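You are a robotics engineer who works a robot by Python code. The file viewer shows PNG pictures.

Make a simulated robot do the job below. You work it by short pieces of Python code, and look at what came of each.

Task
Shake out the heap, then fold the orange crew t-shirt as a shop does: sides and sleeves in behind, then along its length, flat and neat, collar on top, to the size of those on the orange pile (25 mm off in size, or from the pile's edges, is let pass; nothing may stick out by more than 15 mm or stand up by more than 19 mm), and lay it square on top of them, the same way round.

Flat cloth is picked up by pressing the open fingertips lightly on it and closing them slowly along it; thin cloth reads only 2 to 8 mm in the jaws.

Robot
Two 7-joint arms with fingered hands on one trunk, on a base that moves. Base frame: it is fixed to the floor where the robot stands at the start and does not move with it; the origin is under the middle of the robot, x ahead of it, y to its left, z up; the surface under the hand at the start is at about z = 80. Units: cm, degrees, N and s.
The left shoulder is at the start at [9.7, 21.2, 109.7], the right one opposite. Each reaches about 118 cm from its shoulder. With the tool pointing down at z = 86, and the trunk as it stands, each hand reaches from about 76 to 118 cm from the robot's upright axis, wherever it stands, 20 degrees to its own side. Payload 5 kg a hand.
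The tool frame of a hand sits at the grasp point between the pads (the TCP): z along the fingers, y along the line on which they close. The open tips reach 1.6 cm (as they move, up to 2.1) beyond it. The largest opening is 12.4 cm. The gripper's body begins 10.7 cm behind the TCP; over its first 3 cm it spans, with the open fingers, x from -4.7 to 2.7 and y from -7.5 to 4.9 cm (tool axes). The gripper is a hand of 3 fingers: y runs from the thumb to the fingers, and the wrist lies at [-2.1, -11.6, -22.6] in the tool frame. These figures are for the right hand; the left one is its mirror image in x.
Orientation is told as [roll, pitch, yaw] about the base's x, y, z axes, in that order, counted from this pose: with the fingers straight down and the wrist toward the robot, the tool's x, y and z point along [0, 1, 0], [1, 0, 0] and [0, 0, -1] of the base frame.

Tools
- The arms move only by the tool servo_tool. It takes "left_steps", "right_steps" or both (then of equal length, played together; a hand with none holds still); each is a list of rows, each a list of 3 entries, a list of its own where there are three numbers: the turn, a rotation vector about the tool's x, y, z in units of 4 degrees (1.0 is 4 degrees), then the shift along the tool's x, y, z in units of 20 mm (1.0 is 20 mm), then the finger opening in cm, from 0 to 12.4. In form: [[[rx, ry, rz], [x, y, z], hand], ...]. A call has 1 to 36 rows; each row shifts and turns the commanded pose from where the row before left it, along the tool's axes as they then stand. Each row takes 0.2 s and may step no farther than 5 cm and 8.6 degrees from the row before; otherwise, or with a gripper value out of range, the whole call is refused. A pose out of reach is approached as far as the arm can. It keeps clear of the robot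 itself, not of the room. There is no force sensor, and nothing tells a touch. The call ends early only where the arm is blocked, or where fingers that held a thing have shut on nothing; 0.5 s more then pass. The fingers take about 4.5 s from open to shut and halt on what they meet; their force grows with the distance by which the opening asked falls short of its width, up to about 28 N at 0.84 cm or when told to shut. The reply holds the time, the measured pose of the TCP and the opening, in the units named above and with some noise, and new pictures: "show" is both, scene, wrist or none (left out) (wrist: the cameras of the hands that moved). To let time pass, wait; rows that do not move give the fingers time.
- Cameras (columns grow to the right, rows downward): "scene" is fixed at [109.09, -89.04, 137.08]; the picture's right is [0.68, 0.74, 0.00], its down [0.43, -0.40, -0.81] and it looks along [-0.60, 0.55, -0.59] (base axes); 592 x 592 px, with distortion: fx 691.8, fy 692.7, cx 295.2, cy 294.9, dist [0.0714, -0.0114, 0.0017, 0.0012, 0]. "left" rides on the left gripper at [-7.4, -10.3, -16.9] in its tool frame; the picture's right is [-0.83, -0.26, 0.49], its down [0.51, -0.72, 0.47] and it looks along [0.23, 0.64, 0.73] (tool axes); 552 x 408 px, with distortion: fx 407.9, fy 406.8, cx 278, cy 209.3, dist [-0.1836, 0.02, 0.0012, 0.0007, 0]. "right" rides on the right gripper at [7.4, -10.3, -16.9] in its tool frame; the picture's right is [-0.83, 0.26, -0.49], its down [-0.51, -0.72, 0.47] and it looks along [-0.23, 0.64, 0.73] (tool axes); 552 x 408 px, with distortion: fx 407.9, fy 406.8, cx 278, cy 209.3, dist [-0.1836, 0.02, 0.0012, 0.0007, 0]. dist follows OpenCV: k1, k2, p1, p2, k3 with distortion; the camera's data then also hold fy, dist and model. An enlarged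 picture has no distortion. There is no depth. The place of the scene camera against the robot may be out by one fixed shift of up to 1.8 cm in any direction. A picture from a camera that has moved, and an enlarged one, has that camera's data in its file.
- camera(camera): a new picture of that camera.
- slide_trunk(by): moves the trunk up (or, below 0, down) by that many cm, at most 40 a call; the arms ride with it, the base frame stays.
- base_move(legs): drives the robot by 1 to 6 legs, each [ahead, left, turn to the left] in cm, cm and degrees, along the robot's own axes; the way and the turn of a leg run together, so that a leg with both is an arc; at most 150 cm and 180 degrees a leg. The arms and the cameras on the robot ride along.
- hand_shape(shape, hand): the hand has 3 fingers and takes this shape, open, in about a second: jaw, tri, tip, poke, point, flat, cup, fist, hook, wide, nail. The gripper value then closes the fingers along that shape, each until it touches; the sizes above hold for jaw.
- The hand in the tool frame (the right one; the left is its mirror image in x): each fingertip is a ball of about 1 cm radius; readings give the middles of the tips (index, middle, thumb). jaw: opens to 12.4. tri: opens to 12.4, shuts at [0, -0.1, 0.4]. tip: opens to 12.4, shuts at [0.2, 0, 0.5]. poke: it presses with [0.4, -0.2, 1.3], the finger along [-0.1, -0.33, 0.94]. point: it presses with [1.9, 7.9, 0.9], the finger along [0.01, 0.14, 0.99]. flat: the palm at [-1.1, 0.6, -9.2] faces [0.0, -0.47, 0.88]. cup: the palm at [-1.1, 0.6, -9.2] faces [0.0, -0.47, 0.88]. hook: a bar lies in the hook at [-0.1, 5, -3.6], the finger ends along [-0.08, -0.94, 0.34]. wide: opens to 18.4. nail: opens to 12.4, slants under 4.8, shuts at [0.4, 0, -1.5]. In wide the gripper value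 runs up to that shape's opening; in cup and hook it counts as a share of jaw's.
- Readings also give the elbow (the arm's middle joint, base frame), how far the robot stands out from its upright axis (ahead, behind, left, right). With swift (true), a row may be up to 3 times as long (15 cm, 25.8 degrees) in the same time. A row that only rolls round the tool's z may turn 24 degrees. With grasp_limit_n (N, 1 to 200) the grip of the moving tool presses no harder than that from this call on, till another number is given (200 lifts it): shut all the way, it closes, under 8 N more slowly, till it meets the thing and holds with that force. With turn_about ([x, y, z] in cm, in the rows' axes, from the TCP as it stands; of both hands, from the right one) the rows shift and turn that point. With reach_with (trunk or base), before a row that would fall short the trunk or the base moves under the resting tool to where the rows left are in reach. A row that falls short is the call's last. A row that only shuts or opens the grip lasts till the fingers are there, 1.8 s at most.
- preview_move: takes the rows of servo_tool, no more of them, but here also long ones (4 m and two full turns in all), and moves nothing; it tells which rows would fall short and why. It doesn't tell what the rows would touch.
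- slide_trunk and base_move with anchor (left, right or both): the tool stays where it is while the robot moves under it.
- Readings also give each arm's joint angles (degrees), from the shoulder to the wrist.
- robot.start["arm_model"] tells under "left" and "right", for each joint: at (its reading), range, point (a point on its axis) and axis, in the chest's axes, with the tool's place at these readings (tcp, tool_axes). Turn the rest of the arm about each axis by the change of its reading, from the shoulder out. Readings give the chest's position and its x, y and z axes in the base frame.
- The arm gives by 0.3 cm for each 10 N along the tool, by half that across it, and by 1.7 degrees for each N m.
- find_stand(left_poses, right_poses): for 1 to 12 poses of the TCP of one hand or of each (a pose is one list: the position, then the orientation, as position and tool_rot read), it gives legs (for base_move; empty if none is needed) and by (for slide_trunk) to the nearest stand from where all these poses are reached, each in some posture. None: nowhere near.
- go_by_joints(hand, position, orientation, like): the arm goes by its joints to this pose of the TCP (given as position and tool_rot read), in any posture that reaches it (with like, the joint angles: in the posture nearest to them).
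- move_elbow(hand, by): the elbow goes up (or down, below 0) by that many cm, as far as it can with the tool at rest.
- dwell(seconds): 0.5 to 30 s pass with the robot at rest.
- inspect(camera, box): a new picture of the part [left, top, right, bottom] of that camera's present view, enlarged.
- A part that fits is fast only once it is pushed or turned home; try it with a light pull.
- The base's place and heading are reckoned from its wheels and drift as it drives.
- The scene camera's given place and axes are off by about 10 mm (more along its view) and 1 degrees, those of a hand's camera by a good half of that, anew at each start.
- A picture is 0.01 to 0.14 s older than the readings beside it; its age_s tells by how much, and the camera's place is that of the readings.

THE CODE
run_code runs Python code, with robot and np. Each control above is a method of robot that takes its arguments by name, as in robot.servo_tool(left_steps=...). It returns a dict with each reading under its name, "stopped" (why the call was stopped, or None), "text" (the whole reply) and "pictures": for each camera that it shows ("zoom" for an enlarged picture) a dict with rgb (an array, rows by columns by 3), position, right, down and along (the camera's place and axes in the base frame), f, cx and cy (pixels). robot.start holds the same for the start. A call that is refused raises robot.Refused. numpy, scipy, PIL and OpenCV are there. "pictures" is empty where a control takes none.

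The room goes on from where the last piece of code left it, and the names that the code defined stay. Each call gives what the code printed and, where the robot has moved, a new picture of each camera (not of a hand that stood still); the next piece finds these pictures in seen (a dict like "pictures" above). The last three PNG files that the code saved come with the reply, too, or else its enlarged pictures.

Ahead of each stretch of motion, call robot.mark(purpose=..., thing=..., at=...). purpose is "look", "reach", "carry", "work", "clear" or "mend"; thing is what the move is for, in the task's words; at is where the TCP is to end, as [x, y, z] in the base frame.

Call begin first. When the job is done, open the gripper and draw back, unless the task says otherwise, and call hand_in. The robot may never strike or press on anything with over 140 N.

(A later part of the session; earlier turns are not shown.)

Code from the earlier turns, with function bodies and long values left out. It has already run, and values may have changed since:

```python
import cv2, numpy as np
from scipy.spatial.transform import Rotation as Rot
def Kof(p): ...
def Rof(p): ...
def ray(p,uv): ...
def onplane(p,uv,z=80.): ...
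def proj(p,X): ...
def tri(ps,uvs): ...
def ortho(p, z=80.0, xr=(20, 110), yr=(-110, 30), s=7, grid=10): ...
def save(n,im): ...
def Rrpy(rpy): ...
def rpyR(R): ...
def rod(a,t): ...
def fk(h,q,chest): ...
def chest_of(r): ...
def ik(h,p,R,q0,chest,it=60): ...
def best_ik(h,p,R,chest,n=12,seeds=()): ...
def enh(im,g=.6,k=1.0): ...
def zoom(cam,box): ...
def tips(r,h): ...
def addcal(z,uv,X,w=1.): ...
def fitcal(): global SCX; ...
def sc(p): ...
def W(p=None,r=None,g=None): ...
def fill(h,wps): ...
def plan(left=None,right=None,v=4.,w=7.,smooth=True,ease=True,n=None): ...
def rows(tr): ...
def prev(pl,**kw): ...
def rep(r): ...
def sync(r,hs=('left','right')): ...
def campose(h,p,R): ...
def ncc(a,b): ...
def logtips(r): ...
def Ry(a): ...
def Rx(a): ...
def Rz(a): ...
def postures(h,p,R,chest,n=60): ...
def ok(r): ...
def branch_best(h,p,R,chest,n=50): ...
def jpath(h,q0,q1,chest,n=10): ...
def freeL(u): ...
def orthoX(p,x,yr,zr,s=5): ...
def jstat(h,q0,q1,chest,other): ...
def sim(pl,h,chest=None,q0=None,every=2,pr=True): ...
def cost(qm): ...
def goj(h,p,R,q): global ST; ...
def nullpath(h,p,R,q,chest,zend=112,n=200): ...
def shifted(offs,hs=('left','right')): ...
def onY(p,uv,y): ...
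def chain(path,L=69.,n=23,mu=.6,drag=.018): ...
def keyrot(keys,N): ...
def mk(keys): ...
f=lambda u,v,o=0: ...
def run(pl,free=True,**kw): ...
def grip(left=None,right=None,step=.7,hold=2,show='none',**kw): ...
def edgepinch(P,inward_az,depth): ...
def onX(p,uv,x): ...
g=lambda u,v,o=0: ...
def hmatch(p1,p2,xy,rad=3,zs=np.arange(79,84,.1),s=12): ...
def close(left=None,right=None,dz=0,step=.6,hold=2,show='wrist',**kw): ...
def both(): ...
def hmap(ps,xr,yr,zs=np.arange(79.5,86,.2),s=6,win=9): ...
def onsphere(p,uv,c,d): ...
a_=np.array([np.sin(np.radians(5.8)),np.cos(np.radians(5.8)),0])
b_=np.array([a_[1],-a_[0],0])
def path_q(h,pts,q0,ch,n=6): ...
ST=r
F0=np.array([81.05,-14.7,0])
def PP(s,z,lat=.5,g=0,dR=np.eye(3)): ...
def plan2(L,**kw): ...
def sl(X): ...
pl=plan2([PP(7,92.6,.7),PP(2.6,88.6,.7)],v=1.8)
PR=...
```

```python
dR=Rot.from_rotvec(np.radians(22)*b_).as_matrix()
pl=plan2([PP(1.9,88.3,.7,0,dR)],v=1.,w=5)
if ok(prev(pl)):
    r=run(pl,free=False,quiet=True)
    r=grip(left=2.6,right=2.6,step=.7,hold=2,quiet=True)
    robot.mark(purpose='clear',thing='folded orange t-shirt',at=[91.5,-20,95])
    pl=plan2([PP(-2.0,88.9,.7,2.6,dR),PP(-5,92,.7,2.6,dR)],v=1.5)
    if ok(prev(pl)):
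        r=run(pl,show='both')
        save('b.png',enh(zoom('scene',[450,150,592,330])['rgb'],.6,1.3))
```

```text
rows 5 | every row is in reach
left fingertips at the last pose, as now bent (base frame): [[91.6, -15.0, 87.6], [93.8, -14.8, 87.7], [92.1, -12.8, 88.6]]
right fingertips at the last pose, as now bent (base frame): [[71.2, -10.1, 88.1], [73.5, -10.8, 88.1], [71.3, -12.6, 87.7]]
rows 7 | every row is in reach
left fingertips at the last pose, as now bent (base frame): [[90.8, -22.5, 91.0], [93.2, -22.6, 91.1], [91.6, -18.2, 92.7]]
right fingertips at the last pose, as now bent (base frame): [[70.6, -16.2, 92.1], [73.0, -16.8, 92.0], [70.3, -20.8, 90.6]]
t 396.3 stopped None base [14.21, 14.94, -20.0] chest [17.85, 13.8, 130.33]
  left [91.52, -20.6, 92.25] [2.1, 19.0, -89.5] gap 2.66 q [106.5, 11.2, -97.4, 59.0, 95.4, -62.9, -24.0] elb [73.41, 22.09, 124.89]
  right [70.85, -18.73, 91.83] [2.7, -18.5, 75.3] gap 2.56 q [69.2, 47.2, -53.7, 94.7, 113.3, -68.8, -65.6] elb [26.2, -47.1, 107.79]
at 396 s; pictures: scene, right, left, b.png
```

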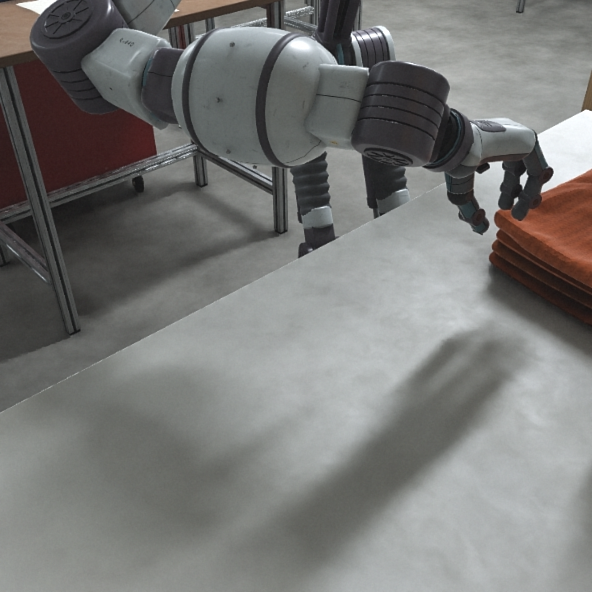

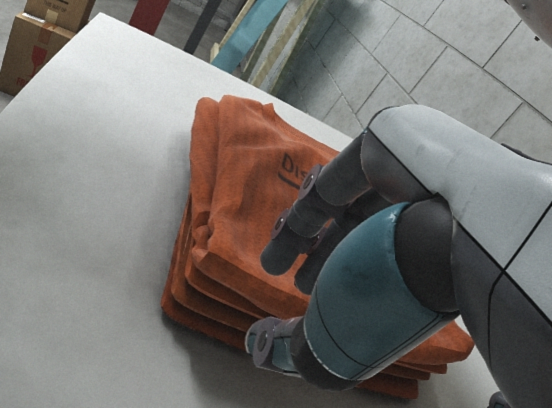

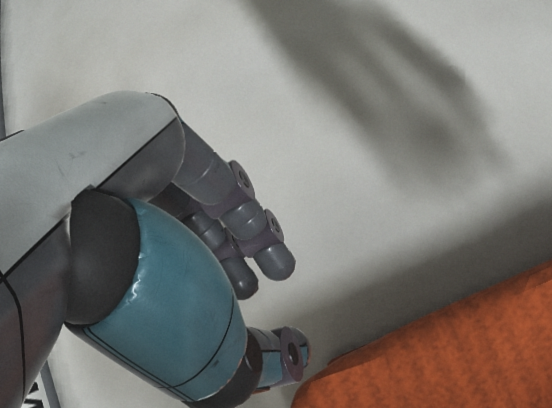

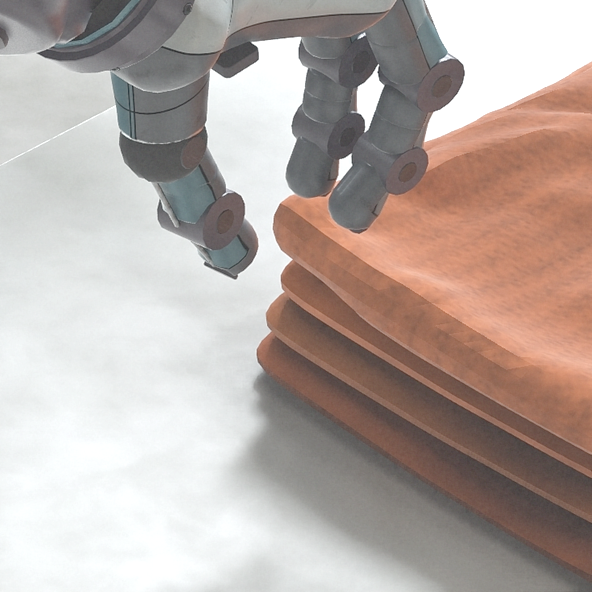

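```python
PRc=r['pictures']['right']
robot.mark(purpose='reach',thing='sides of the folded orange t-shirt (to square it)',at=[106,20,100])
pl=plan(left=[W([100,-8,99],Rrpy([0,5,-92]),1.5),W([106,22,102],Rrpy([0,0,-100]),0)],right=[W([62,-16,97],Rrpy([0,-5,50]),1.5),W([60,-8,97],Rrpy([0,0,25]),0)],v=3.6)
sim(pl,'left',chest_of(ST),every=30);sim(pl,'right',chest_of(ST),every=30)
if ok(prev(pl)):
    r=run(pl,show='both');PR=r['pictures']['right'];PL=r['pictures']['left'];PS=sc(r['pictures']['scene'])
    save('a.png',np.hstack([enh(ortho(PR,86.5,(60,104),(-22,28),11,5),.7,1.3),enh(ortho(PL,86.5,(60,104),(-22,28),11,5),.7,1.3)]))
```

```text
0 [ 92. -21.  92.] [107.  11. -97.  59.  95. -63. -24.] e 0.0 elb [ 73.  22. 125.]
14 [106.  22. 102.] [103.  48. -80.  60. 118. -78. -73.] e 0.0 elb [ 70.  53. 125.]
0 [ 71. -19.  92.] [ 69.  47. -54.  95. 113. -69. -66.] e 0.0 elb [ 26. -47. 108.]
14 [60. -8. 97.] [ 71.  52. -61. 137.  51. -72.  32.] e 0.0 elb [ 24. -49. 110.]
rows 14 | every row is in reach
left fingertips at the last pose, as now bent (base frame): [[104.9, 20.0, 101.4], [107.3, 19.5, 101.4], [106.5, 24.4, 101.6]]
right fingertips at the last pose, as now bent (base frame): [[61.8, -6.2, 96.5], [62.8, -8.5, 96.5], [57.9, -9.0, 96.6]]
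t 399.5 stopped None base [14.21, 14.94, -20.0] chest [17.85, 13.78, 130.32]
  left [106.06, 21.99, 101.84] [-0.1, -0.1, -99.7] gap 0.0 q [101.8, 48.3, -78.0, 59.6, 117.3, -78.0, -72.6] elb [70.41, 52.59, 124.4]
  right [60.01, -8.03, 97.0] [0.1, 0.1, 25.1] gap 0.0 q [70.9, 51.8, -60.8, 137.4, 50.9, -72.4, 32.1] elb [23.81, -49.0, 109.99]
at 399 s; pictures: scene, right, left, a.png
```

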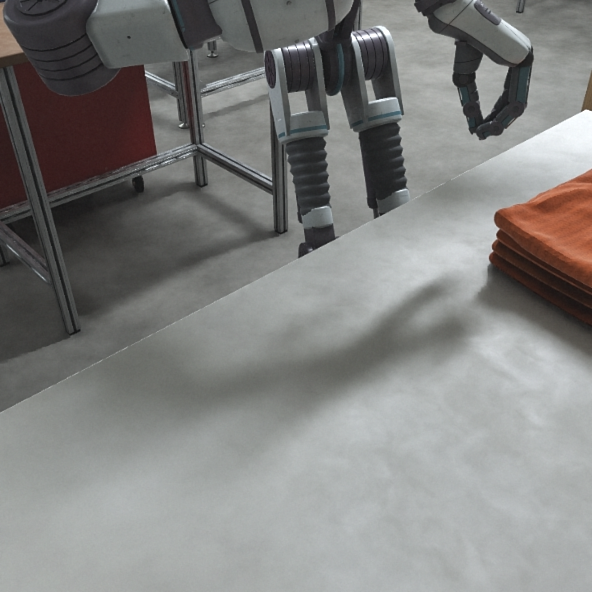

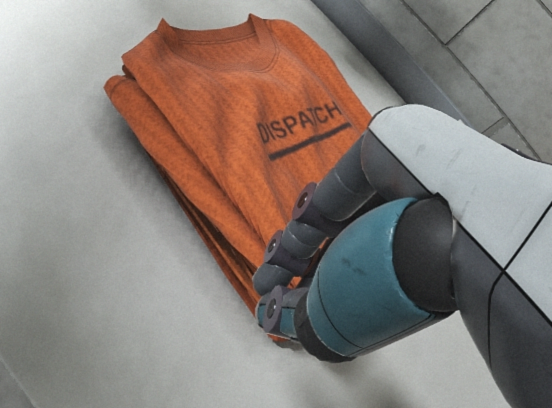

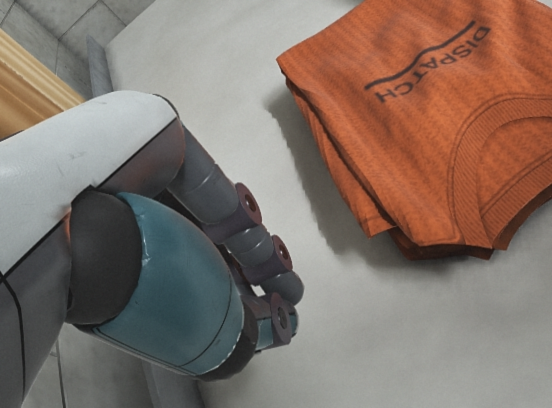

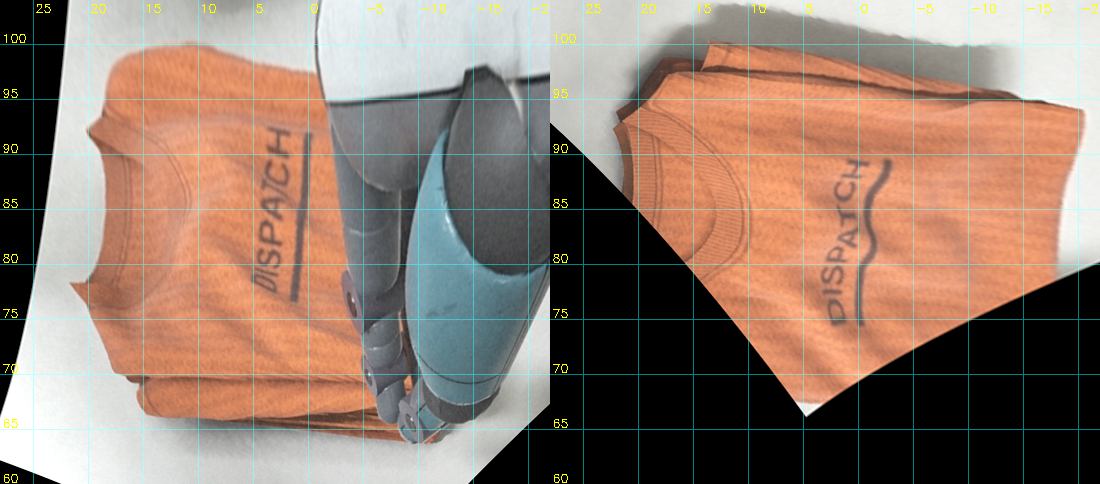

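```python
PRd=PR;PLd=PL
zr=zoom('right',[90,0,390,220]);zl=zoom('left',[262,0,552,280]);zr2=zoom('right',[90,40,290,300]);zl2=zoom('left',[270,40,500,280])
save('a.png',np.hstack([enh(zr['rgb'],.75,1.4),enh(zl['rgb'],.75,1.4)]));save('b.png',np.hstack([enh(zr2['rgb'],.65,1.4),enh(zl2['rgb'],.65,1.4)]))
xr,yr=(62,104),(-22,26)
Z,c=hmap([PR,PL],xr,yr,zs=np.arange(84,92,.15),s=10,win=12)
im=cv2.applyColorMap(np.clip((Z-84)/8*255,0,255).astype(np.uint8),cv2.COLORMAP_JET)[...,::-1].copy();im[c<.4]=0
save('c.png',np.hstack([im,enh(ortho(PL,88,xr,yr,10,5),.7,1.3)]))
```

```text
at 399 s; pictures: a.png, b.png, c.png
```

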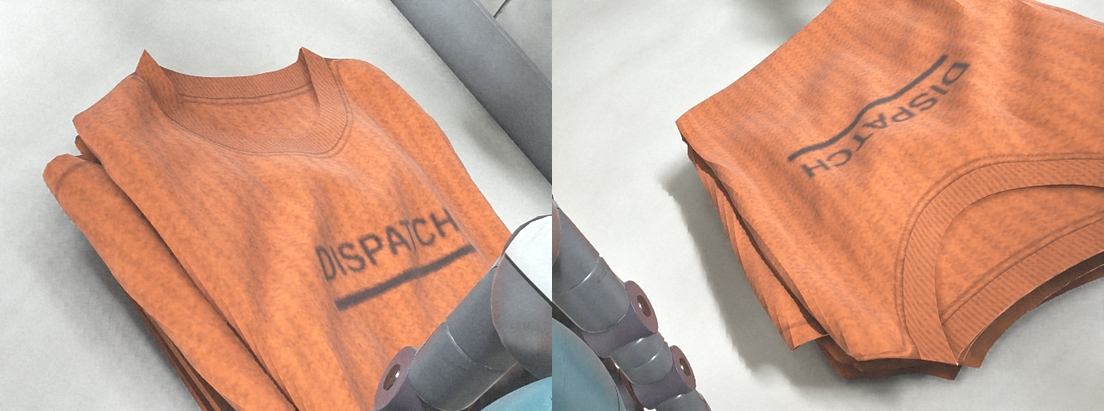

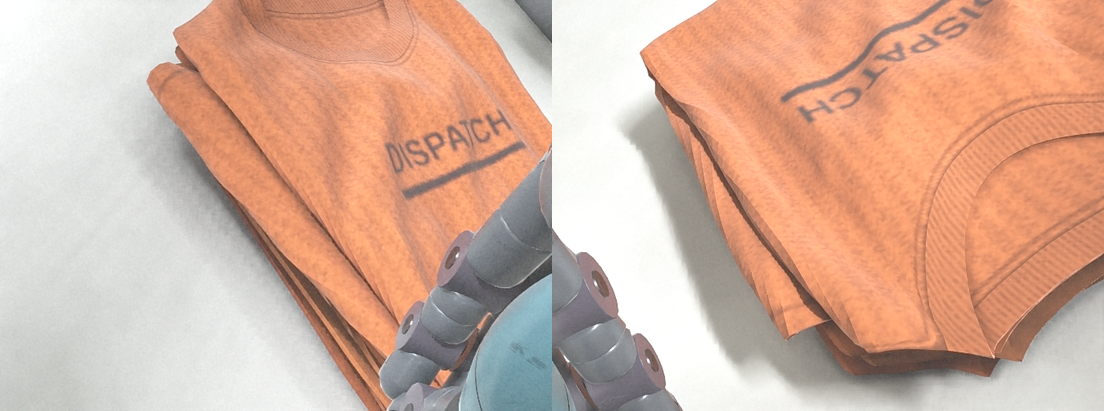

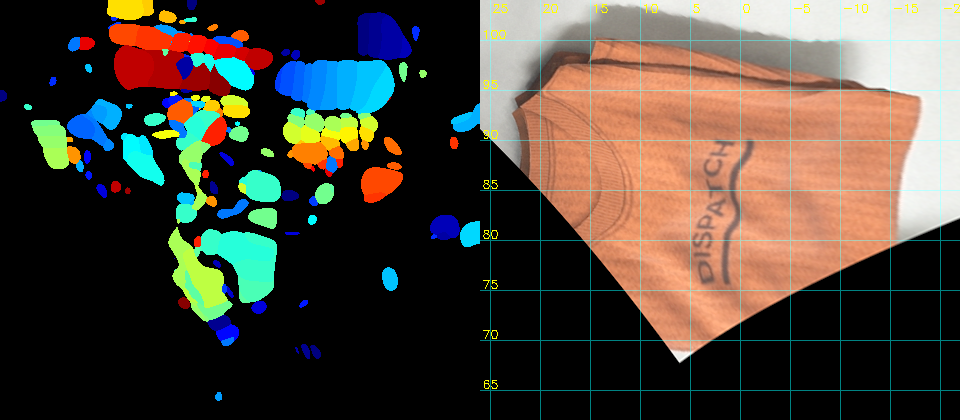

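```python
def curve3(pa,A,pb,B,n=200):
    B=np.array(B,float);t=np.r_[0,np.cumsum(np.linalg.norm(np.diff(B,axis=0),axis=1))];tt=np.linspace(0,t[-1],n)
    Bs=np.c_[np.interp(tt,t,B[:,0]),np.interp(tt,t,B[:,1])];rb=ray(pb,Bs);ob=np.array(pb['position']);oa=np.array(pa['position']);out=[]
    for u in A:
        ra=ray(pa,u)[0];nn=np.cross(ra,rb);d=abs(nn@(ob-oa))/np.linalg.norm(nn,axis=1);k=d.argmin();X,e=tri([pa,pb],[u,Bs[k]]);out.append(np.r_[sl(X)[0],round(d[k],2)])
    return np.array(out)
for n,a,b in [('ul near',[336,303],[395,58]),('ul far',[472,249],[237,159]),('far tip',[303,48],[408,366]),('D',[317,248],[420,65]),('H top',[454,209],[260,178])]:
    X,e=tri([zr,zl],[a,b]);print(n,sl(X),round(e[0],2))
print(curve3(zl,[[380,76],[360,92],[335,100],[315,110],[300,128],[280,138],[260,147]],zr,[[336,303],[365,291],[400,279],[430,266],[472,249]]))
# seam of the front neckline
print(curve3(zl,[[520,153],[470,152],[420,165],[380,190],[355,225],[340,275],[345,320],[360,352]],zr,[[137,74],[155,100],[185,127],[235,150],[290,156],[335,145],[352,120],[347,90],[330,60]]))
print('right cam only z=86:',sl(onplane(zr,[[43,175],[56,156],[75,118],[146,50],[100,250],[200,380]],86)))
print('left cam only z=86:',sl(onplane(zl,[[240,349],[276,333],[305,360],[125,122],[180,245],[293,377]],86)))
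PRc_=PRc
print('near hem corner',sl(tri([PRc,PRd],[[203,98],[113,77]])[0]),'near tip',sl(tri([PRc,PRd],[[272,103],[163,18]])[0]),'near shoulder',sl(tri([PRc,PRd],[[226,95],[122,56]])[0]))
```

```text
ul near [[15.2 -7.1 87.6]] 0.07
ul far [[14.8  7.3 87.9]] 0.33
far tip [[36.7  8.3 85.7]] 0.43
D [[18.5 -6.9 88.5]] 0.19
H top [[18.2  7.3 88.3]] 0.18
[[ 1.54e+01 -5.70e+00  8.70e+01  1.00e-02]
 [ 1.55e+01 -3.80e+00  8.69e+01  0.00e+00]
 [ 1.51e+01 -1.70e+00  8.75e+01  1.00e-02]
 [ 1.50e+01  0.00e+00  8.78e+01  1.00e-02]
 [ 1.52e+01  1.70e+00  8.73e+01  0.00e+00]
 [ 1.51e+01  3.50e+00  8.76e+01  1.00e-02]
 [ 1.50e+01  5.30e+00  8.79e+01  1.00e-02]]
[[ 2.87e+01 -6.30e+00  8.63e+01  4.00e-02]
 [ 2.68e+01 -4.40e+00  8.68e+01  2.00e-02]
 [ 2.57e+01 -1.50e+00  8.73e+01  2.00e-02]
 [ 2.79e+01  2.80e+00  9.03e+01  3.00e-02]
 [ 2.76e+01  4.80e+00  8.81e+01  0.00e+00]
 [ 2.86e+01  7.20e+00  8.54e+01  1.00e-02]
 [ 3.00e+01  8.40e+00  8.18e+01  1.00e-02]
 [ 3.17e+01  8.80e+00  7.94e+01  2.00e-02]]
right cam only z=86: [[ 28.1 -17.2  86. ]
 [ 29.2 -16.   86. ]
 [ 31.5 -13.5  86. ]
 [ 36.4  -5.9  86. ]
 [ 23.1 -17.   86. ]
 [ 14.7 -16.4  86. ]]
left cam only z=86: [[29.7 16.2 86. ]
 [30.2 13.4 86. ]
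 [33.2 12.9 86. ]
 [-4.8 13.3 86. ]
 [17.2 15.7 86. ]
 [33.8 14.2 86. ]]
near hem corner [[ 29.5 -15.7  85.2]] near tip [[35.5 -6.7 86.7]] near shoulder [[ 31.7 -13.4  85.8]]
at 399 s; pictures: none, as the robot has not moved
```

```python
X,e=tri([PRc,PLd],[[473,345],[277,61]]);print('far fold corner',sl(X),e)
zs=sc(zoom('scene',[470,160,592,330]));save('a.png',enh(zs['rgb'],.6,1.3))
save('b.png',cv2.resize(enh(PRc['rgb'][200:408,150:500],.65,1.4),None,fx=3,fy=3,interpolation=cv2.INTER_CUBIC))
X,e=tri([PRc,PS],[[191,255],[495,216]]);print('near fold corner (mine)',sl(X),e)
X,e=tri([PRc,PS],[[186,274],[497,233]]);print('near fold corner (pile top)',sl(X),e)
X,e=tri([PRc,PS],[[172,291],[492,245]]);print('near fold corner (pile 2)',sl(X),e)
X,e=tri([PRc,PS],[[162,305],[489,258]]);print('near fold corner (pile 1)',sl(X),e)
for z in(86,87,88):print(z,sl(onplane(PLd,[[277,60],[300,45],[330,27],[365,1]],z)).tolist())
print(np.round(PLd['position'],1),np.round(PRc['position'],1),np.round(PRd['position'],1))
```

```text
far fold corner [[ 0.6 13.2 88.5]] [np.float64(0.598922463222907), np.float64(0.5989224632229129)]
near fold corner (mine) [[  0.1 -13.8  87.4]] [np.float64(0.2600733333512386), np.float64(0.26007333335123367)]
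near fold corner (pile top) [[  0.7 -13.2  84.9]] [np.float64(0.10889458573259846), np.float64(0.10889458573259793)]
near fold corner (pile 2) [[  0.5 -13.5  82.9]] [np.float64(0.05287798104715556), np.float64(0.05287798104715413)]
near fold corner (pile 1) [[  0.6 -13.6  80.7]] [np.float64(0.0817622694193972), np.float64(0.08176226941940058)]
86 [[-4.7, 13.4, 86.0], [-4.3, 9.3, 86.0], [-3.5, 4.2, 86.0], [-4.0, -2.3, 86.0]]
87 [[-3.0, 13.4, 87.0], [-2.6, 9.5, 87.0], [-1.9, 4.6, 87.0], [-2.3, -1.8, 87.0]]
88 [[-1.3, 13.4, 88.0], [-1.0, 9.6, 88.0], [-0.3, 4.9, 88.0], [-0.7, -1.3, 88.0]]
[100.5  33.4 118.7] [ 60.6 -31.8 104.9] [ 47.6  -5.7 113.9]
at 399 s; pictures: a.png, b.png
```

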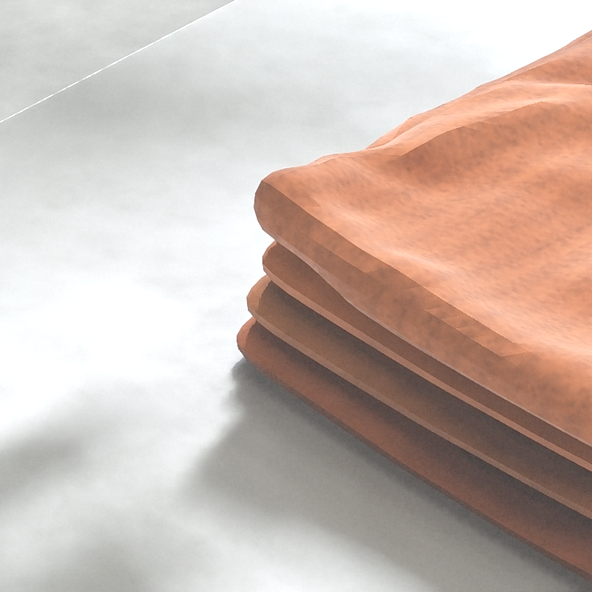

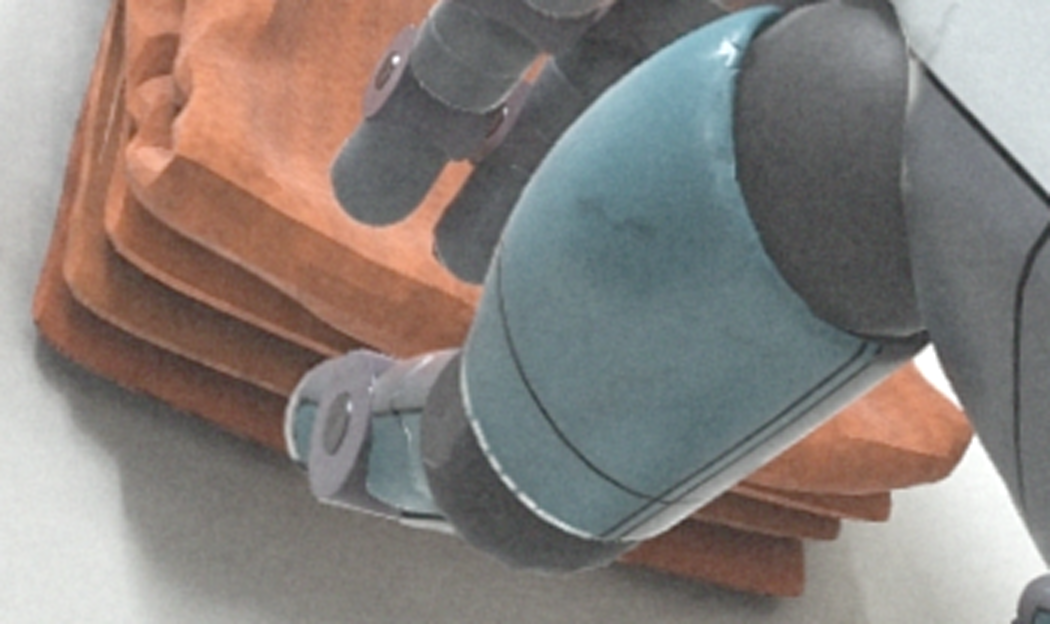

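```python
RRt=Rrpy([0,0,92]);RLt=Rrpy([0,0,-91.5])
def Q(s,lat,z): return F0+s*a_+lat*b_+np.array([0,0,z])
robot.mark(purpose='reach',thing='flared sides of the folded orange t-shirt',at=list(Q(21.5,19.4,85.7).round(1)))
pl=plan(left=[W(Q(22.5,20.5,92),RLt,8),W(Q(21.5,19.6,85.7),RLt,9)],right=[W(Q(19.5,-21.5,92),RRt,8),W(Q(21.5,-20.4,85.3),RRt,9)],v=3.3)
for h in pl:pl[h]=pl[h]+[pl[h][-1]]*2
sim(pl,'left',chest_of(ST),every=30);sim(pl,'right',chest_of(ST),every=30)
if ok(prev(pl)):
    r=run(pl,show='both');PR=r['pictures']['right'];PL=r['pictures']['left'];print(sl(tips(r,'left')),sl(tips(r,'right')))
```

```text
0 [106.  22. 102.] [102.  48. -78.  60. 117. -78. -73.] e 0.0 elb [ 70.  53. 124.]
15 [103.   5.  86.] [ 93.  37. -82.  61. 110. -57. -59.] e 0.0 elb [ 72.  44. 117.]
0 [60. -8. 97.] [ 71.  52. -61. 137.  51. -72.  32.] e 0.0 elb [ 24. -49. 110.]
15 [63.  9. 85.] [ 75.  29. -76. 112.  81. -67. -39.] e 0.0 elb [ 39. -38. 104.]
rows 15 | every row is in reach
left fingertips at the last pose, as now bent (base frame): [[101.8, 4.2, 85.2], [104.2, 4.3, 85.3], [102.7, 5.4, 85.5]]
right fingertips at the last pose, as now bent (base frame): [[62.2, 9.5, 84.9], [64.5, 9.4, 84.9], [63.0, 8.2, 85.0]]
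t 403.1 stopped None base [14.21, 14.94, -20.0] chest [17.82, 13.78, 130.42]
  left [102.6, 4.7, 85.69] [-0.2, -0.1, -91.7] gap 9.04 q [93.0, 36.9, -83.1, 61.1, 111.2, -56.5, -59.8] elb [71.89, 44.11, 117.2]
  right [62.97, 8.78, 85.33] [0.0, -0.1, 91.7] gap 8.93 q [74.8, 28.9, -75.3, 111.8, 80.9, -67.0, -38.5] elb [38.6, -37.8, 104.3]
[[16.  19.1 85.2]
 [16.2 21.5 85.2]
 [27.  19.1 85.3]] [[ 26.7 -22.   84.8]
 [ 27.2 -19.5  84.8]
 [ 16.  -19.6  84.9]]
at 403 s; pictures: scene, right, left
```

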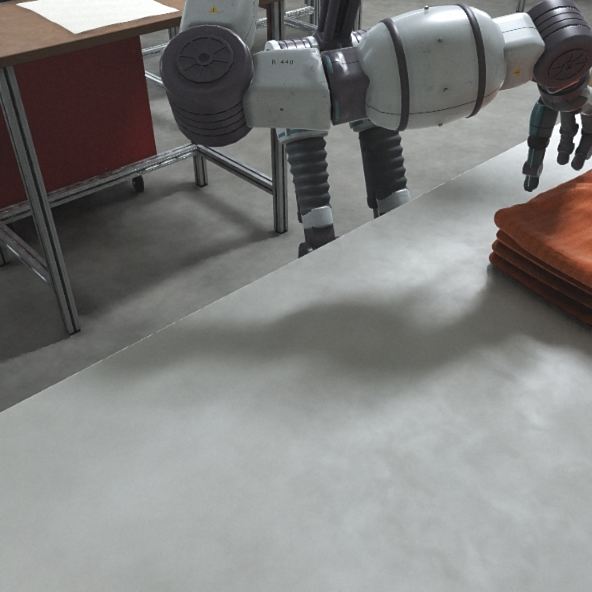

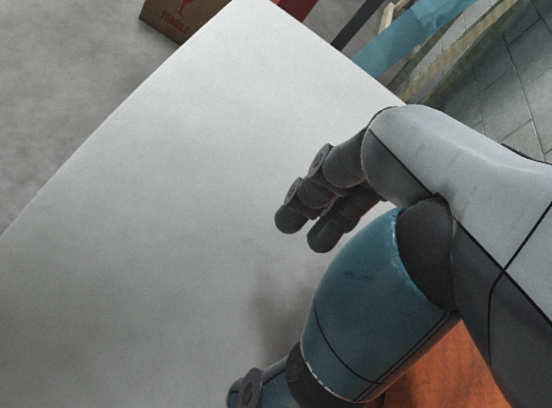

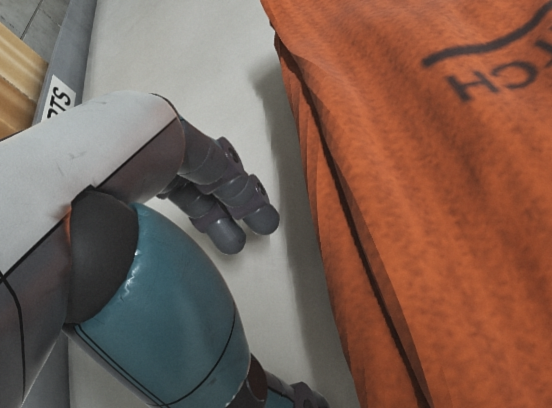

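```python
robot.mark(purpose='work',thing='sides of the folded orange t-shirt (pat them square with the pile)',at=list(Q(21.5,15.4,86.4).round(1)))
pl=plan(left=[W(Q(21.5,17.4,85.7),RLt,9),W(Q(21.5,15.4,86.4),RLt,9)],right=[W(Q(21.5,-18,85.4),RRt,9),W(Q(21.5,-15.4,86.1),RRt,9)],v=.9)
for h in pl:pl[h]=pl[h]+[pl[h][-1]]*2
if ok(prev(pl)):
    r=run(pl,free=False,show='both');print(sl(tips(r,'left')),sl(tips(r,'right')))
    save('a.png',enh(zoom('scene',[470,120,592,290])['rgb'],.6,1.3))
```

```text
rows 8 | every row is in reach
left fingertips at the last pose, as now bent (base frame): [[97.6, -0.2, 85.9], [100.0, -0.3, 85.9], [98.7, 10.8, 86.0]]
right fingertips at the last pose, as now bent (base frame): [[66.8, 13.6, 85.6], [69.3, 13.8, 85.6], [68.1, 2.7, 85.7]]
t 405.0 stopped None base [14.21, 14.94, -20.0] chest [17.86, 13.79, 130.35]
  left [98.62, 5.19, 86.42] [0.2, 0.1, -91.6] gap 9.11 q [93.6, 41.8, -85.2, 72.1, 108.6, -53.0, -53.2] elb [71.0, 48.0, 118.11]
  right [67.83, 8.29, 86.16] [0.1, -0.1, 92.5] gap 9.04 q [77.5, 25.9, -74.4, 104.7, 84.9, -68.4, -43.2] elb [41.3, -36.33, 105.41]
[[16.  15.  85.9]
 [16.2 17.5 85.9]
 [27.1 15.2 86.1]] [[ 26.7 -17.2  85.7]
 [ 27.1 -14.8  85.7]
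 [ 16.  -14.6  85.7]]
at 405 s; pictures: scene, right, left, a.png
```

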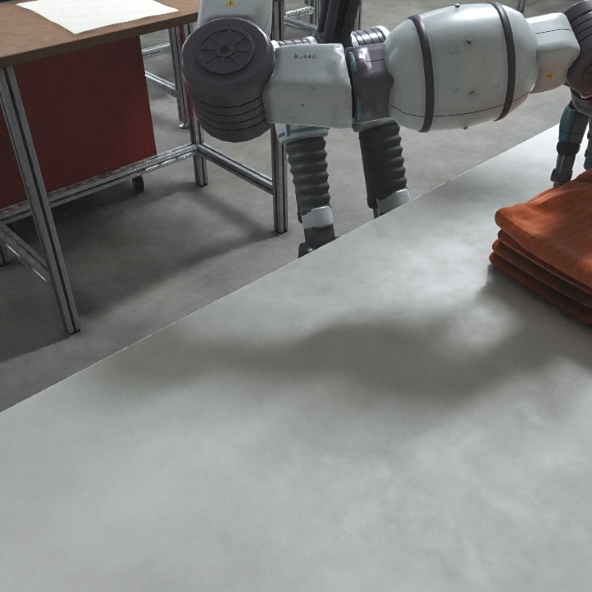

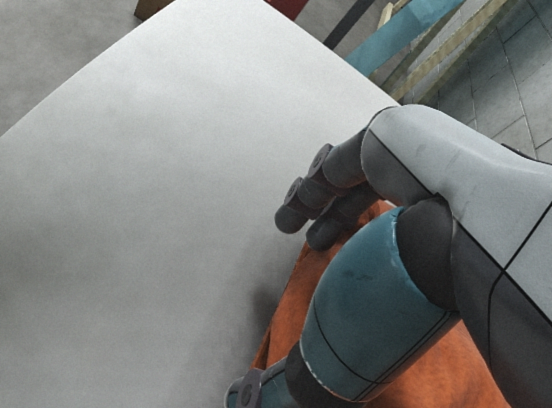

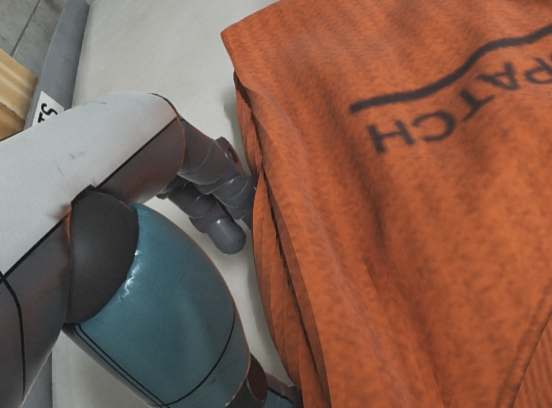

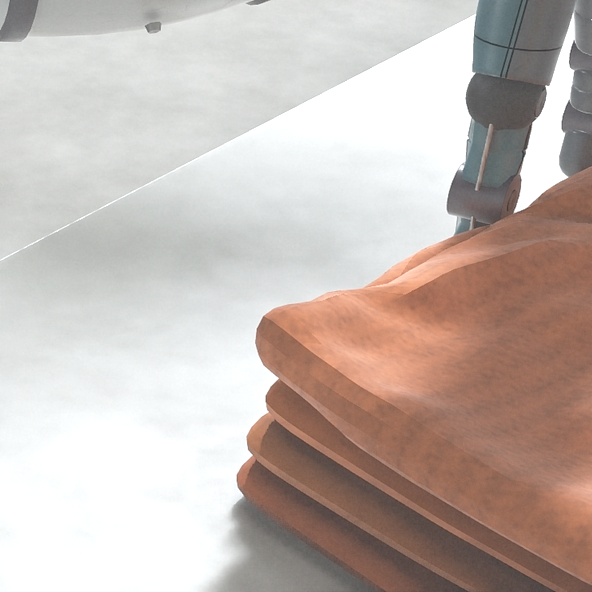

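```python
pl=plan(left=[W(Q(21.5,19.2,86.2),RLt,9)],right=[W(Q(21.5,-19.2,85.9),RRt,9)],v=1.3)
for h in pl:pl[h]=pl[h]+[pl[h][-1]]*2
r=run(pl,show='both');PL=r['pictures']['left'];PR=r['pictures']['right']
def orthoS(p,z,sr=(-5,40),lr=(-20,20),k=12):
    H=int((lr[1]-lr[0])*k);Wd=int((sr[1]-sr[0])*k);L,S=np.meshgrid(lr[1]-(np.arange(H)+.5)/k,sr[1]-(np.arange(Wd)+.5)/k,indexing='ij')
    X=F0+S.ravel()[:,None]*a_+L.ravel()[:,None]*b_+[0,0,z];uv=proj(p,X).astype(np.float32)
    im=enh(cv2.remap(np.ascontiguousarray(p['rgb']),uv[:,0].reshape(H,Wd),uv[:,1].reshape(H,Wd),cv2.INTER_CUBIC),.7,1.3);ov=im.copy()
    for l in range(-20,21,5):cv2.line(ov,(0,int((lr[1]-l)*k)),(Wd,int((lr[1]-l)*k)),(0,255,255),1);cv2.putText(im,str(l),(2,int((lr[1]-l)*k)-2),0,.4,(255,255,0),1)
    for s in range(-5,41,5):cv2.line(ov,(int((sr[1]-s)*k),0),(int((sr[1]-s)*k),H),(0,255,255),1);cv2.putText(im,str(s),(int((sr[1]-s)*k)+2,12),0,.4,(255,255,0),1)
    for l in(-13.6,14):cv2.line(ov,(0,int((lr[1]-l)*k)),(Wd,int((lr[1]-l)*k)),(0,0,255),1)
    return cv2.addWeighted(im,.65,ov,.35,0)
save('a.png',np.hstack([orthoS(PL,86),orthoS(PLd,86)]))
```

```text
t 407.4 stopped None base [14.21, 14.94, -20.0] chest [17.86, 13.81, 130.35]
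  left [102.33, 4.81, 86.21] [0.1, 0.1, -91.6] gap 9.04 q [93.3, 37.6, -82.8, 62.7, 110.3, -56.5, -58.5] elb [71.79, 44.61, 117.41]
  right [64.13, 8.71, 85.96] [-0.1, -0.1, 92.2] gap 9.04 q [75.9, 28.2, -75.0, 110.4, 82.2, -67.6, -39.5] elb [39.41, -37.48, 104.69]
at 407 s; pictures: scene, right, left, a.png
```

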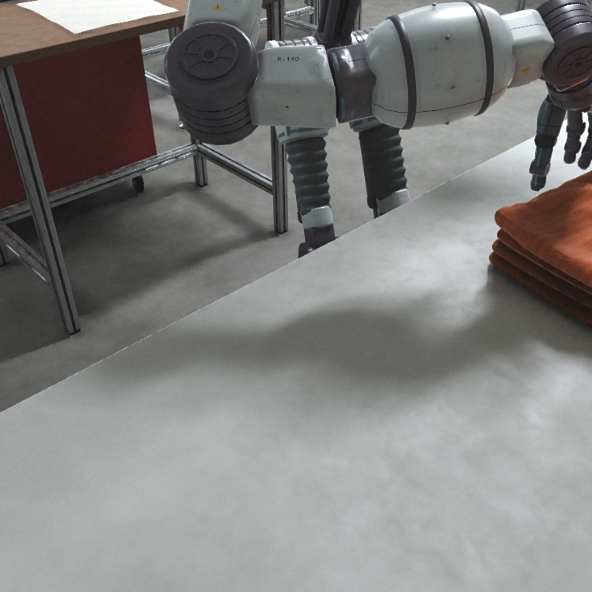

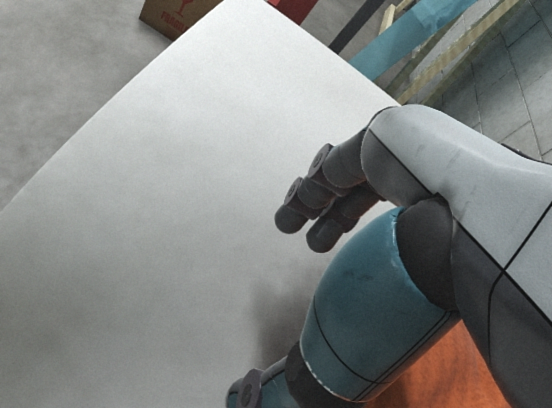

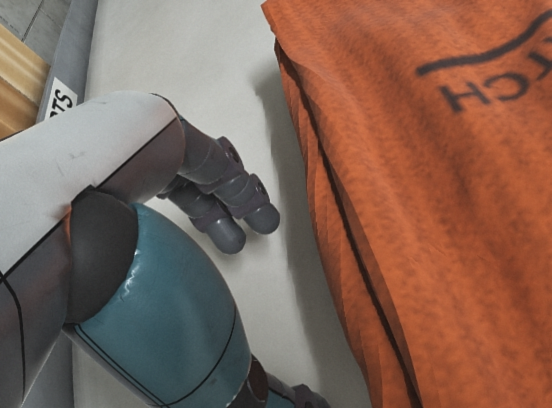

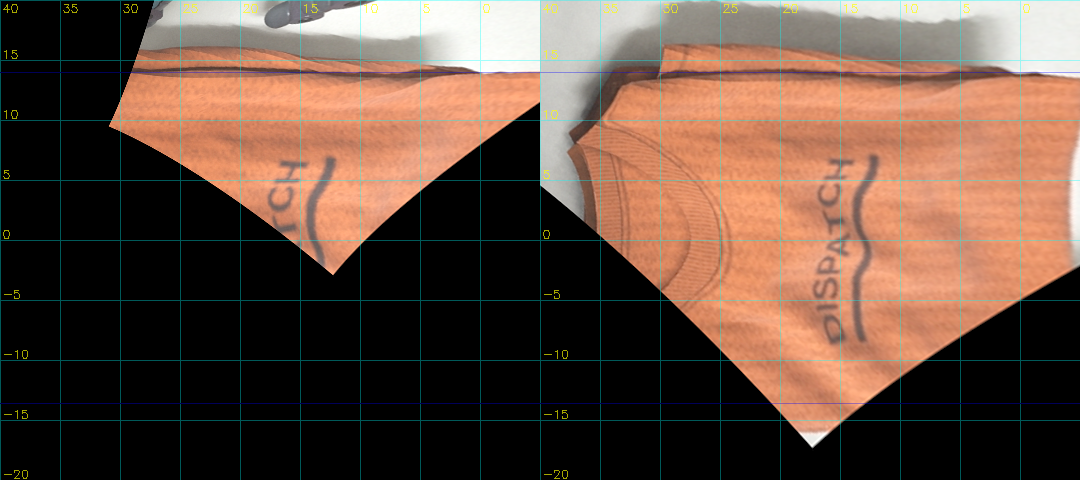

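```python
robot.mark(purpose='mend',thing='flared sides of the folded orange t-shirt (come up to its shoulders)',at=[62,2,98])
pl=plan(left=[W(Q(24,20,92),RLt,5),W([103,24,101],Rrpy([0,0,-95]),0)],right=[W(Q(21,-20.5,92),RRt,7),W([62,2,99],Rrpy([0,0,35]),3.5)],v=3.3)
if ok(prev(pl)):
    r=run(pl,show='both');PR=r['pictures']['right'];PL=r['pictures']['left']
    save('a.png',np.hstack([orthoS(PR,85.3),orthoS(PRd,85.3)]));save('b.png',np.hstack([orthoS(PL,85.5),orthoS(PLd,85.5)]))
```

```text
rows 11 | every row is in reach
left fingertips at the last pose, as now bent (base frame): [[101.6, 18.7, 100.5], [104.1, 18.4, 100.5], [103.5, 29.6, 100.6]]
right fingertips at the last pose, as now bent (base frame): [[65.9, 5.8, 98.4], [67.4, 3.7, 98.4], [57.4, -1.3, 98.5]]
t 410.1 stopped None base [14.22, 14.93, -20.0] chest [17.89, 13.75, 130.28]
  left [102.97, 24.01, 100.95] [0.0, 0.2, -94.9] gap 0.0 q [101.3, 55.1, -80.2, 70.3, 117.1, -71.8, -65.8] elb [67.82, 57.61, 124.6]
  right [62.07, 1.93, 98.99] [-0.1, 0.1, 35.1] gap 3.53 q [77.1, 38.7, -65.6, 134.6, 52.3, -77.1, 30.7] elb [34.09, -43.89, 108.41]
at 410 s; pictures: scene, right, left, a.png, b.png
```

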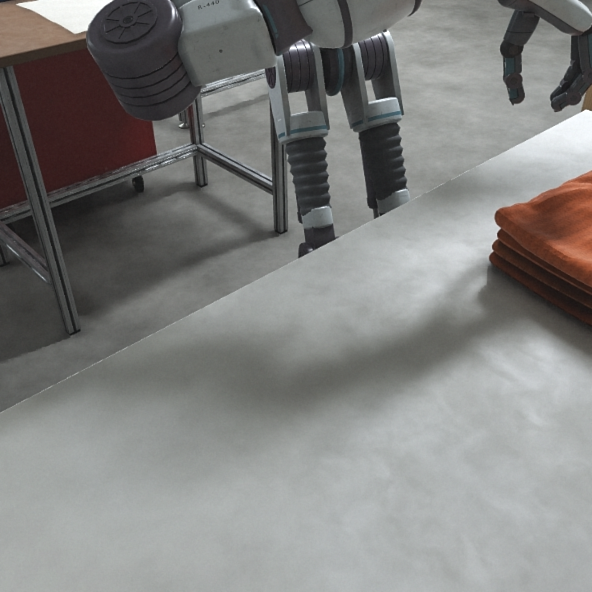

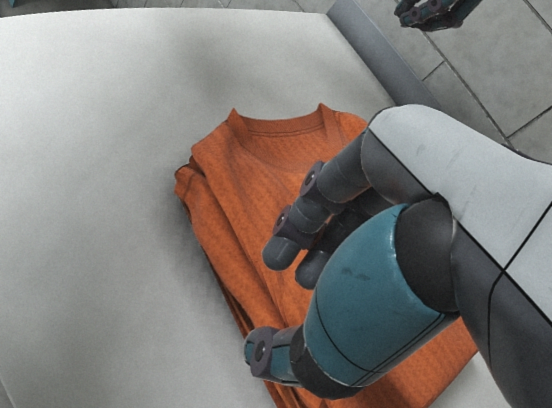

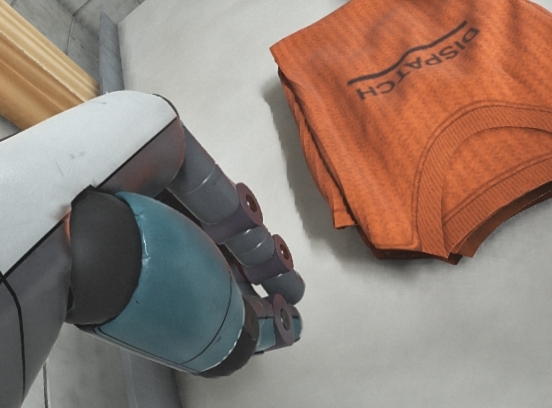

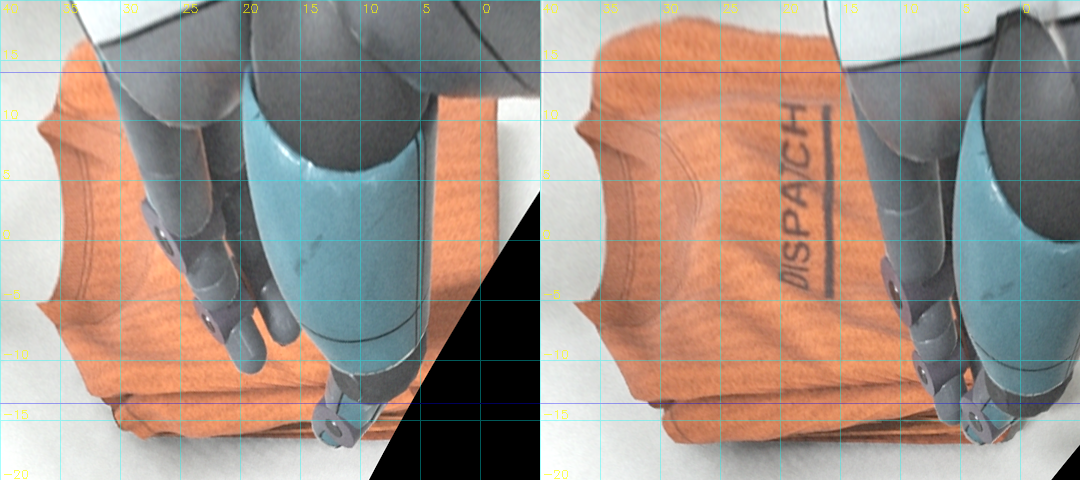

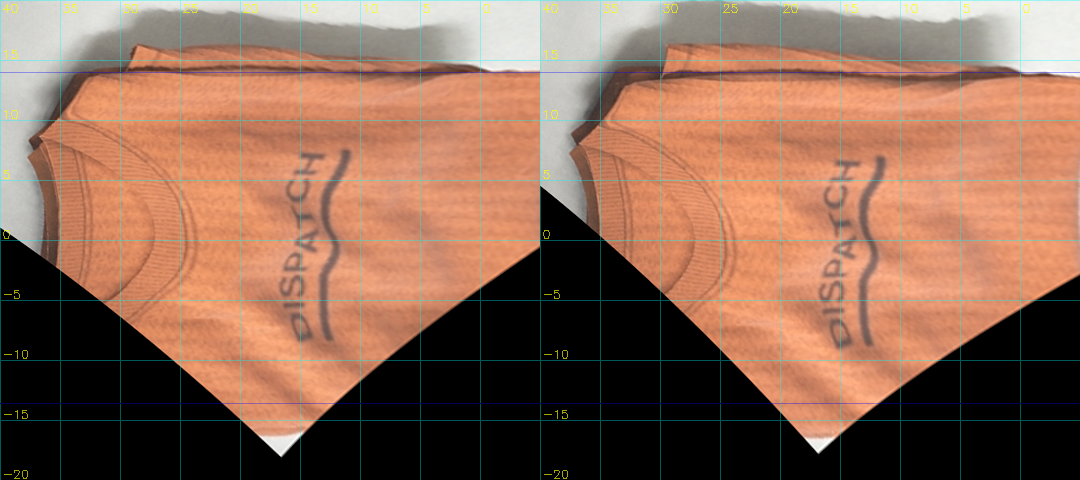

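```python
PRe=PR;PLe=PL
def RT_(yaw,tx=0,ty=0): return Rrpy([0,0,yaw])@Rx(tx)@Ry(ty)
RA=RT_(108,26)
robot.mark(purpose='mend',thing='near shoulder of the folded orange t-shirt (lift it to reach the flap under it)',at=list(Q(31.3,-10.8,86.8).round(1)))
pl=plan(left=[W(Q(50,0,97),RT_(-92),0)],right=[W(Q(31.8,-11,91.5),RA,3.6)],v=3.3)
sim(pl,'left',chest_of(ST),every=30);sim(pl,'right',chest_of(ST),every=30)
if ok(prev(pl)):
    r=run(pl,show='both');PR=r['pictures']['right'];PL=r['pictures']['left'];print(sl(tips(r,'right')))
    save('a.png',np.hstack([orthoS(PR,85.8,sr=(15,42),lr=(-20,5),k=18),orthoS(PL,85.8,sr=(15,42),lr=(-20,5),k=18)]))
```

```text
0 [103.  24. 101.] [101.  55. -80.  70. 117. -72. -66.] e 0.0 elb [ 68.  58. 125.]
11 [86. 35. 97.] [ 94.  80. -82. 101. 118. -60. -62.] e 0.0 elb [ 54.  73. 126.]
0 [62.  2. 99.] [ 77.  39. -66. 135.  52. -77.  31.] e 0.0 elb [ 34. -44. 108.]
11 [73. 18. 92.] [ 93.   3. -85.  92.  78. -86. -40.] e 0.0 elb [ 55. -21. 114.]
rows 11 | every row is in reach
left fingertips at the last pose, as now bent (base frame): [[85.2, 34.5, 96.5], [87.6, 34.5, 96.6], [86.2, 35.9, 96.6]]
right fingertips at the last pose, as now bent (base frame): [[71.8, 19.8, 89.9], [74.1, 20.5, 89.9], [74.1, 15.5, 92.4]]
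t 413.1 stopped None base [14.21, 14.93, -20.0] chest [17.86, 13.78, 130.38]
  left [86.12, 35.01, 96.91] [0.1, -0.3, -92.1] gap 0.0 q [91.8, 80.0, -79.9, 101.1, 117.6, -60.2, -62.0] elb [53.47, 72.79, 126.3]
  right [73.25, 18.09, 91.49] [0.2, 25.9, 108.1] gap 3.67 q [92.4, 2.7, -84.5, 91.9, 78.3, -86.6, -40.6] elb [55.28, -21.1, 114.2]
[[ 33.5 -12.8  89.9]
 [ 34.6 -10.6  89.8]
 [ 29.3 -10.   92.4]]
at 413 s; pictures: scene, right, left, a.png
```

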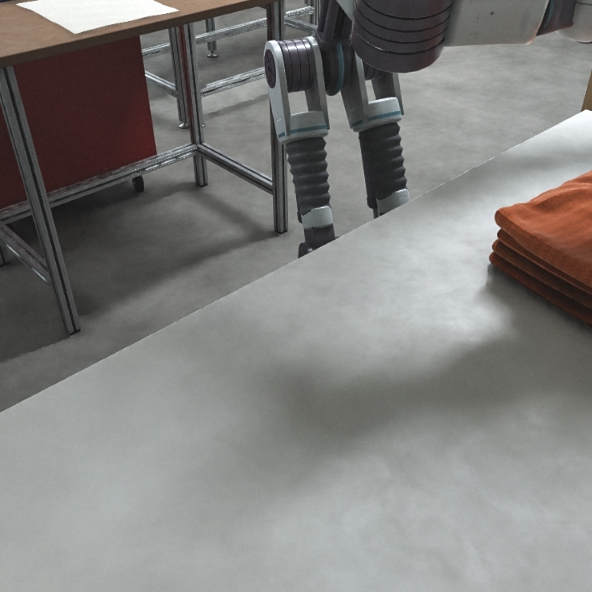

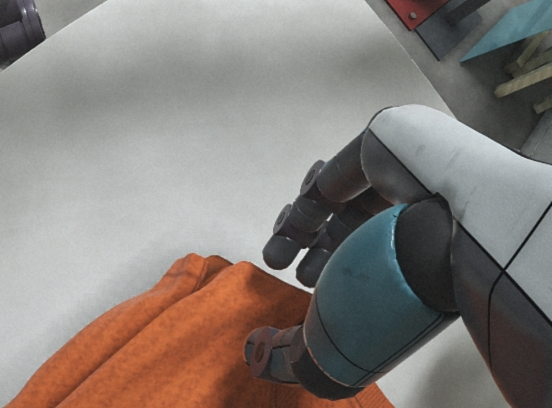

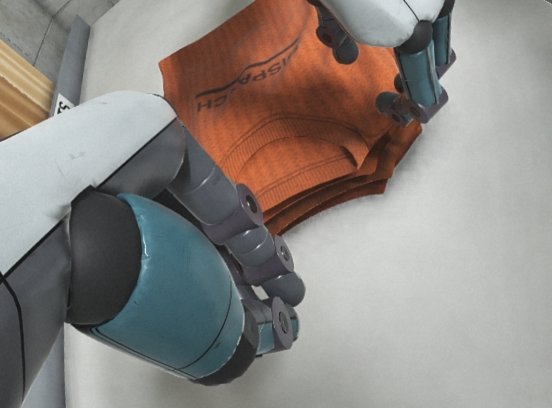

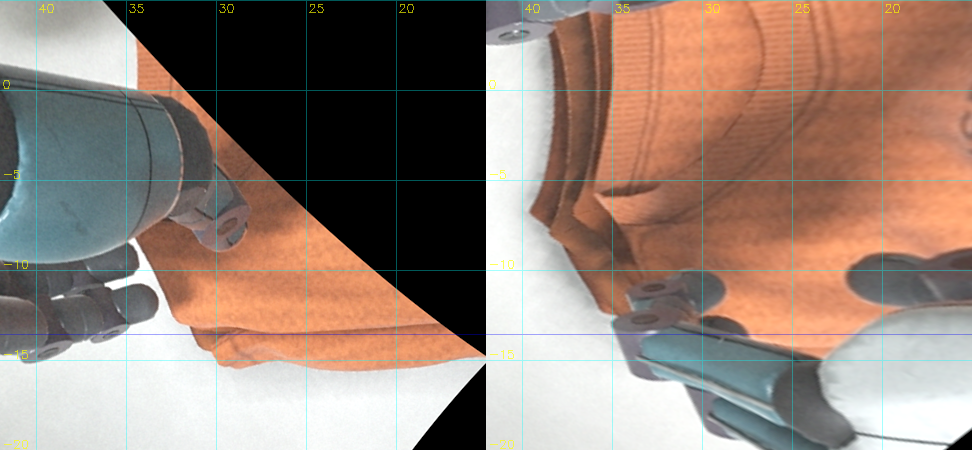

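```python
pl=plan(right=[W(Q(31.8,-11,86.6),RA,3.6)],v=1.5)
for h in pl:pl[h]=pl[h]+[pl[h][-1]]
r=run(pl,free=False,show='wrist');print(sl(tips(r,'right')))
save('a.png',np.hstack([enh(zoom('right',[130,200,390,400])['rgb'],.7,1.4),enh(zoom('left',[320,70,480,220])['rgb'],.7,1.4)]))
```

```text
t 414.4 stopped None base [14.22, 14.93, -20.0] chest [17.85, 13.79, 130.39]
  left [86.14, 35.02, 96.93] [0.1, -0.3, -92.1] gap 0.0 q [91.9, 80.0, -79.9, 101.1, 117.6, -60.2, -62.0] elb [53.47, 72.79, 126.3]
  right [73.35, 18.04, 86.66] [-0.2, 26.1, 108.0] gap 3.67 q [89.4, 2.7, -86.7, 90.0, 75.0, -83.8, -42.3] elb [54.52, -20.79, 111.79]
[[ 33.4 -12.7  85. ]
 [ 34.5 -10.5  85. ]
 [ 29.3  -9.9  87.6]]
at 414 s; pictures: scene, right, a.png
```

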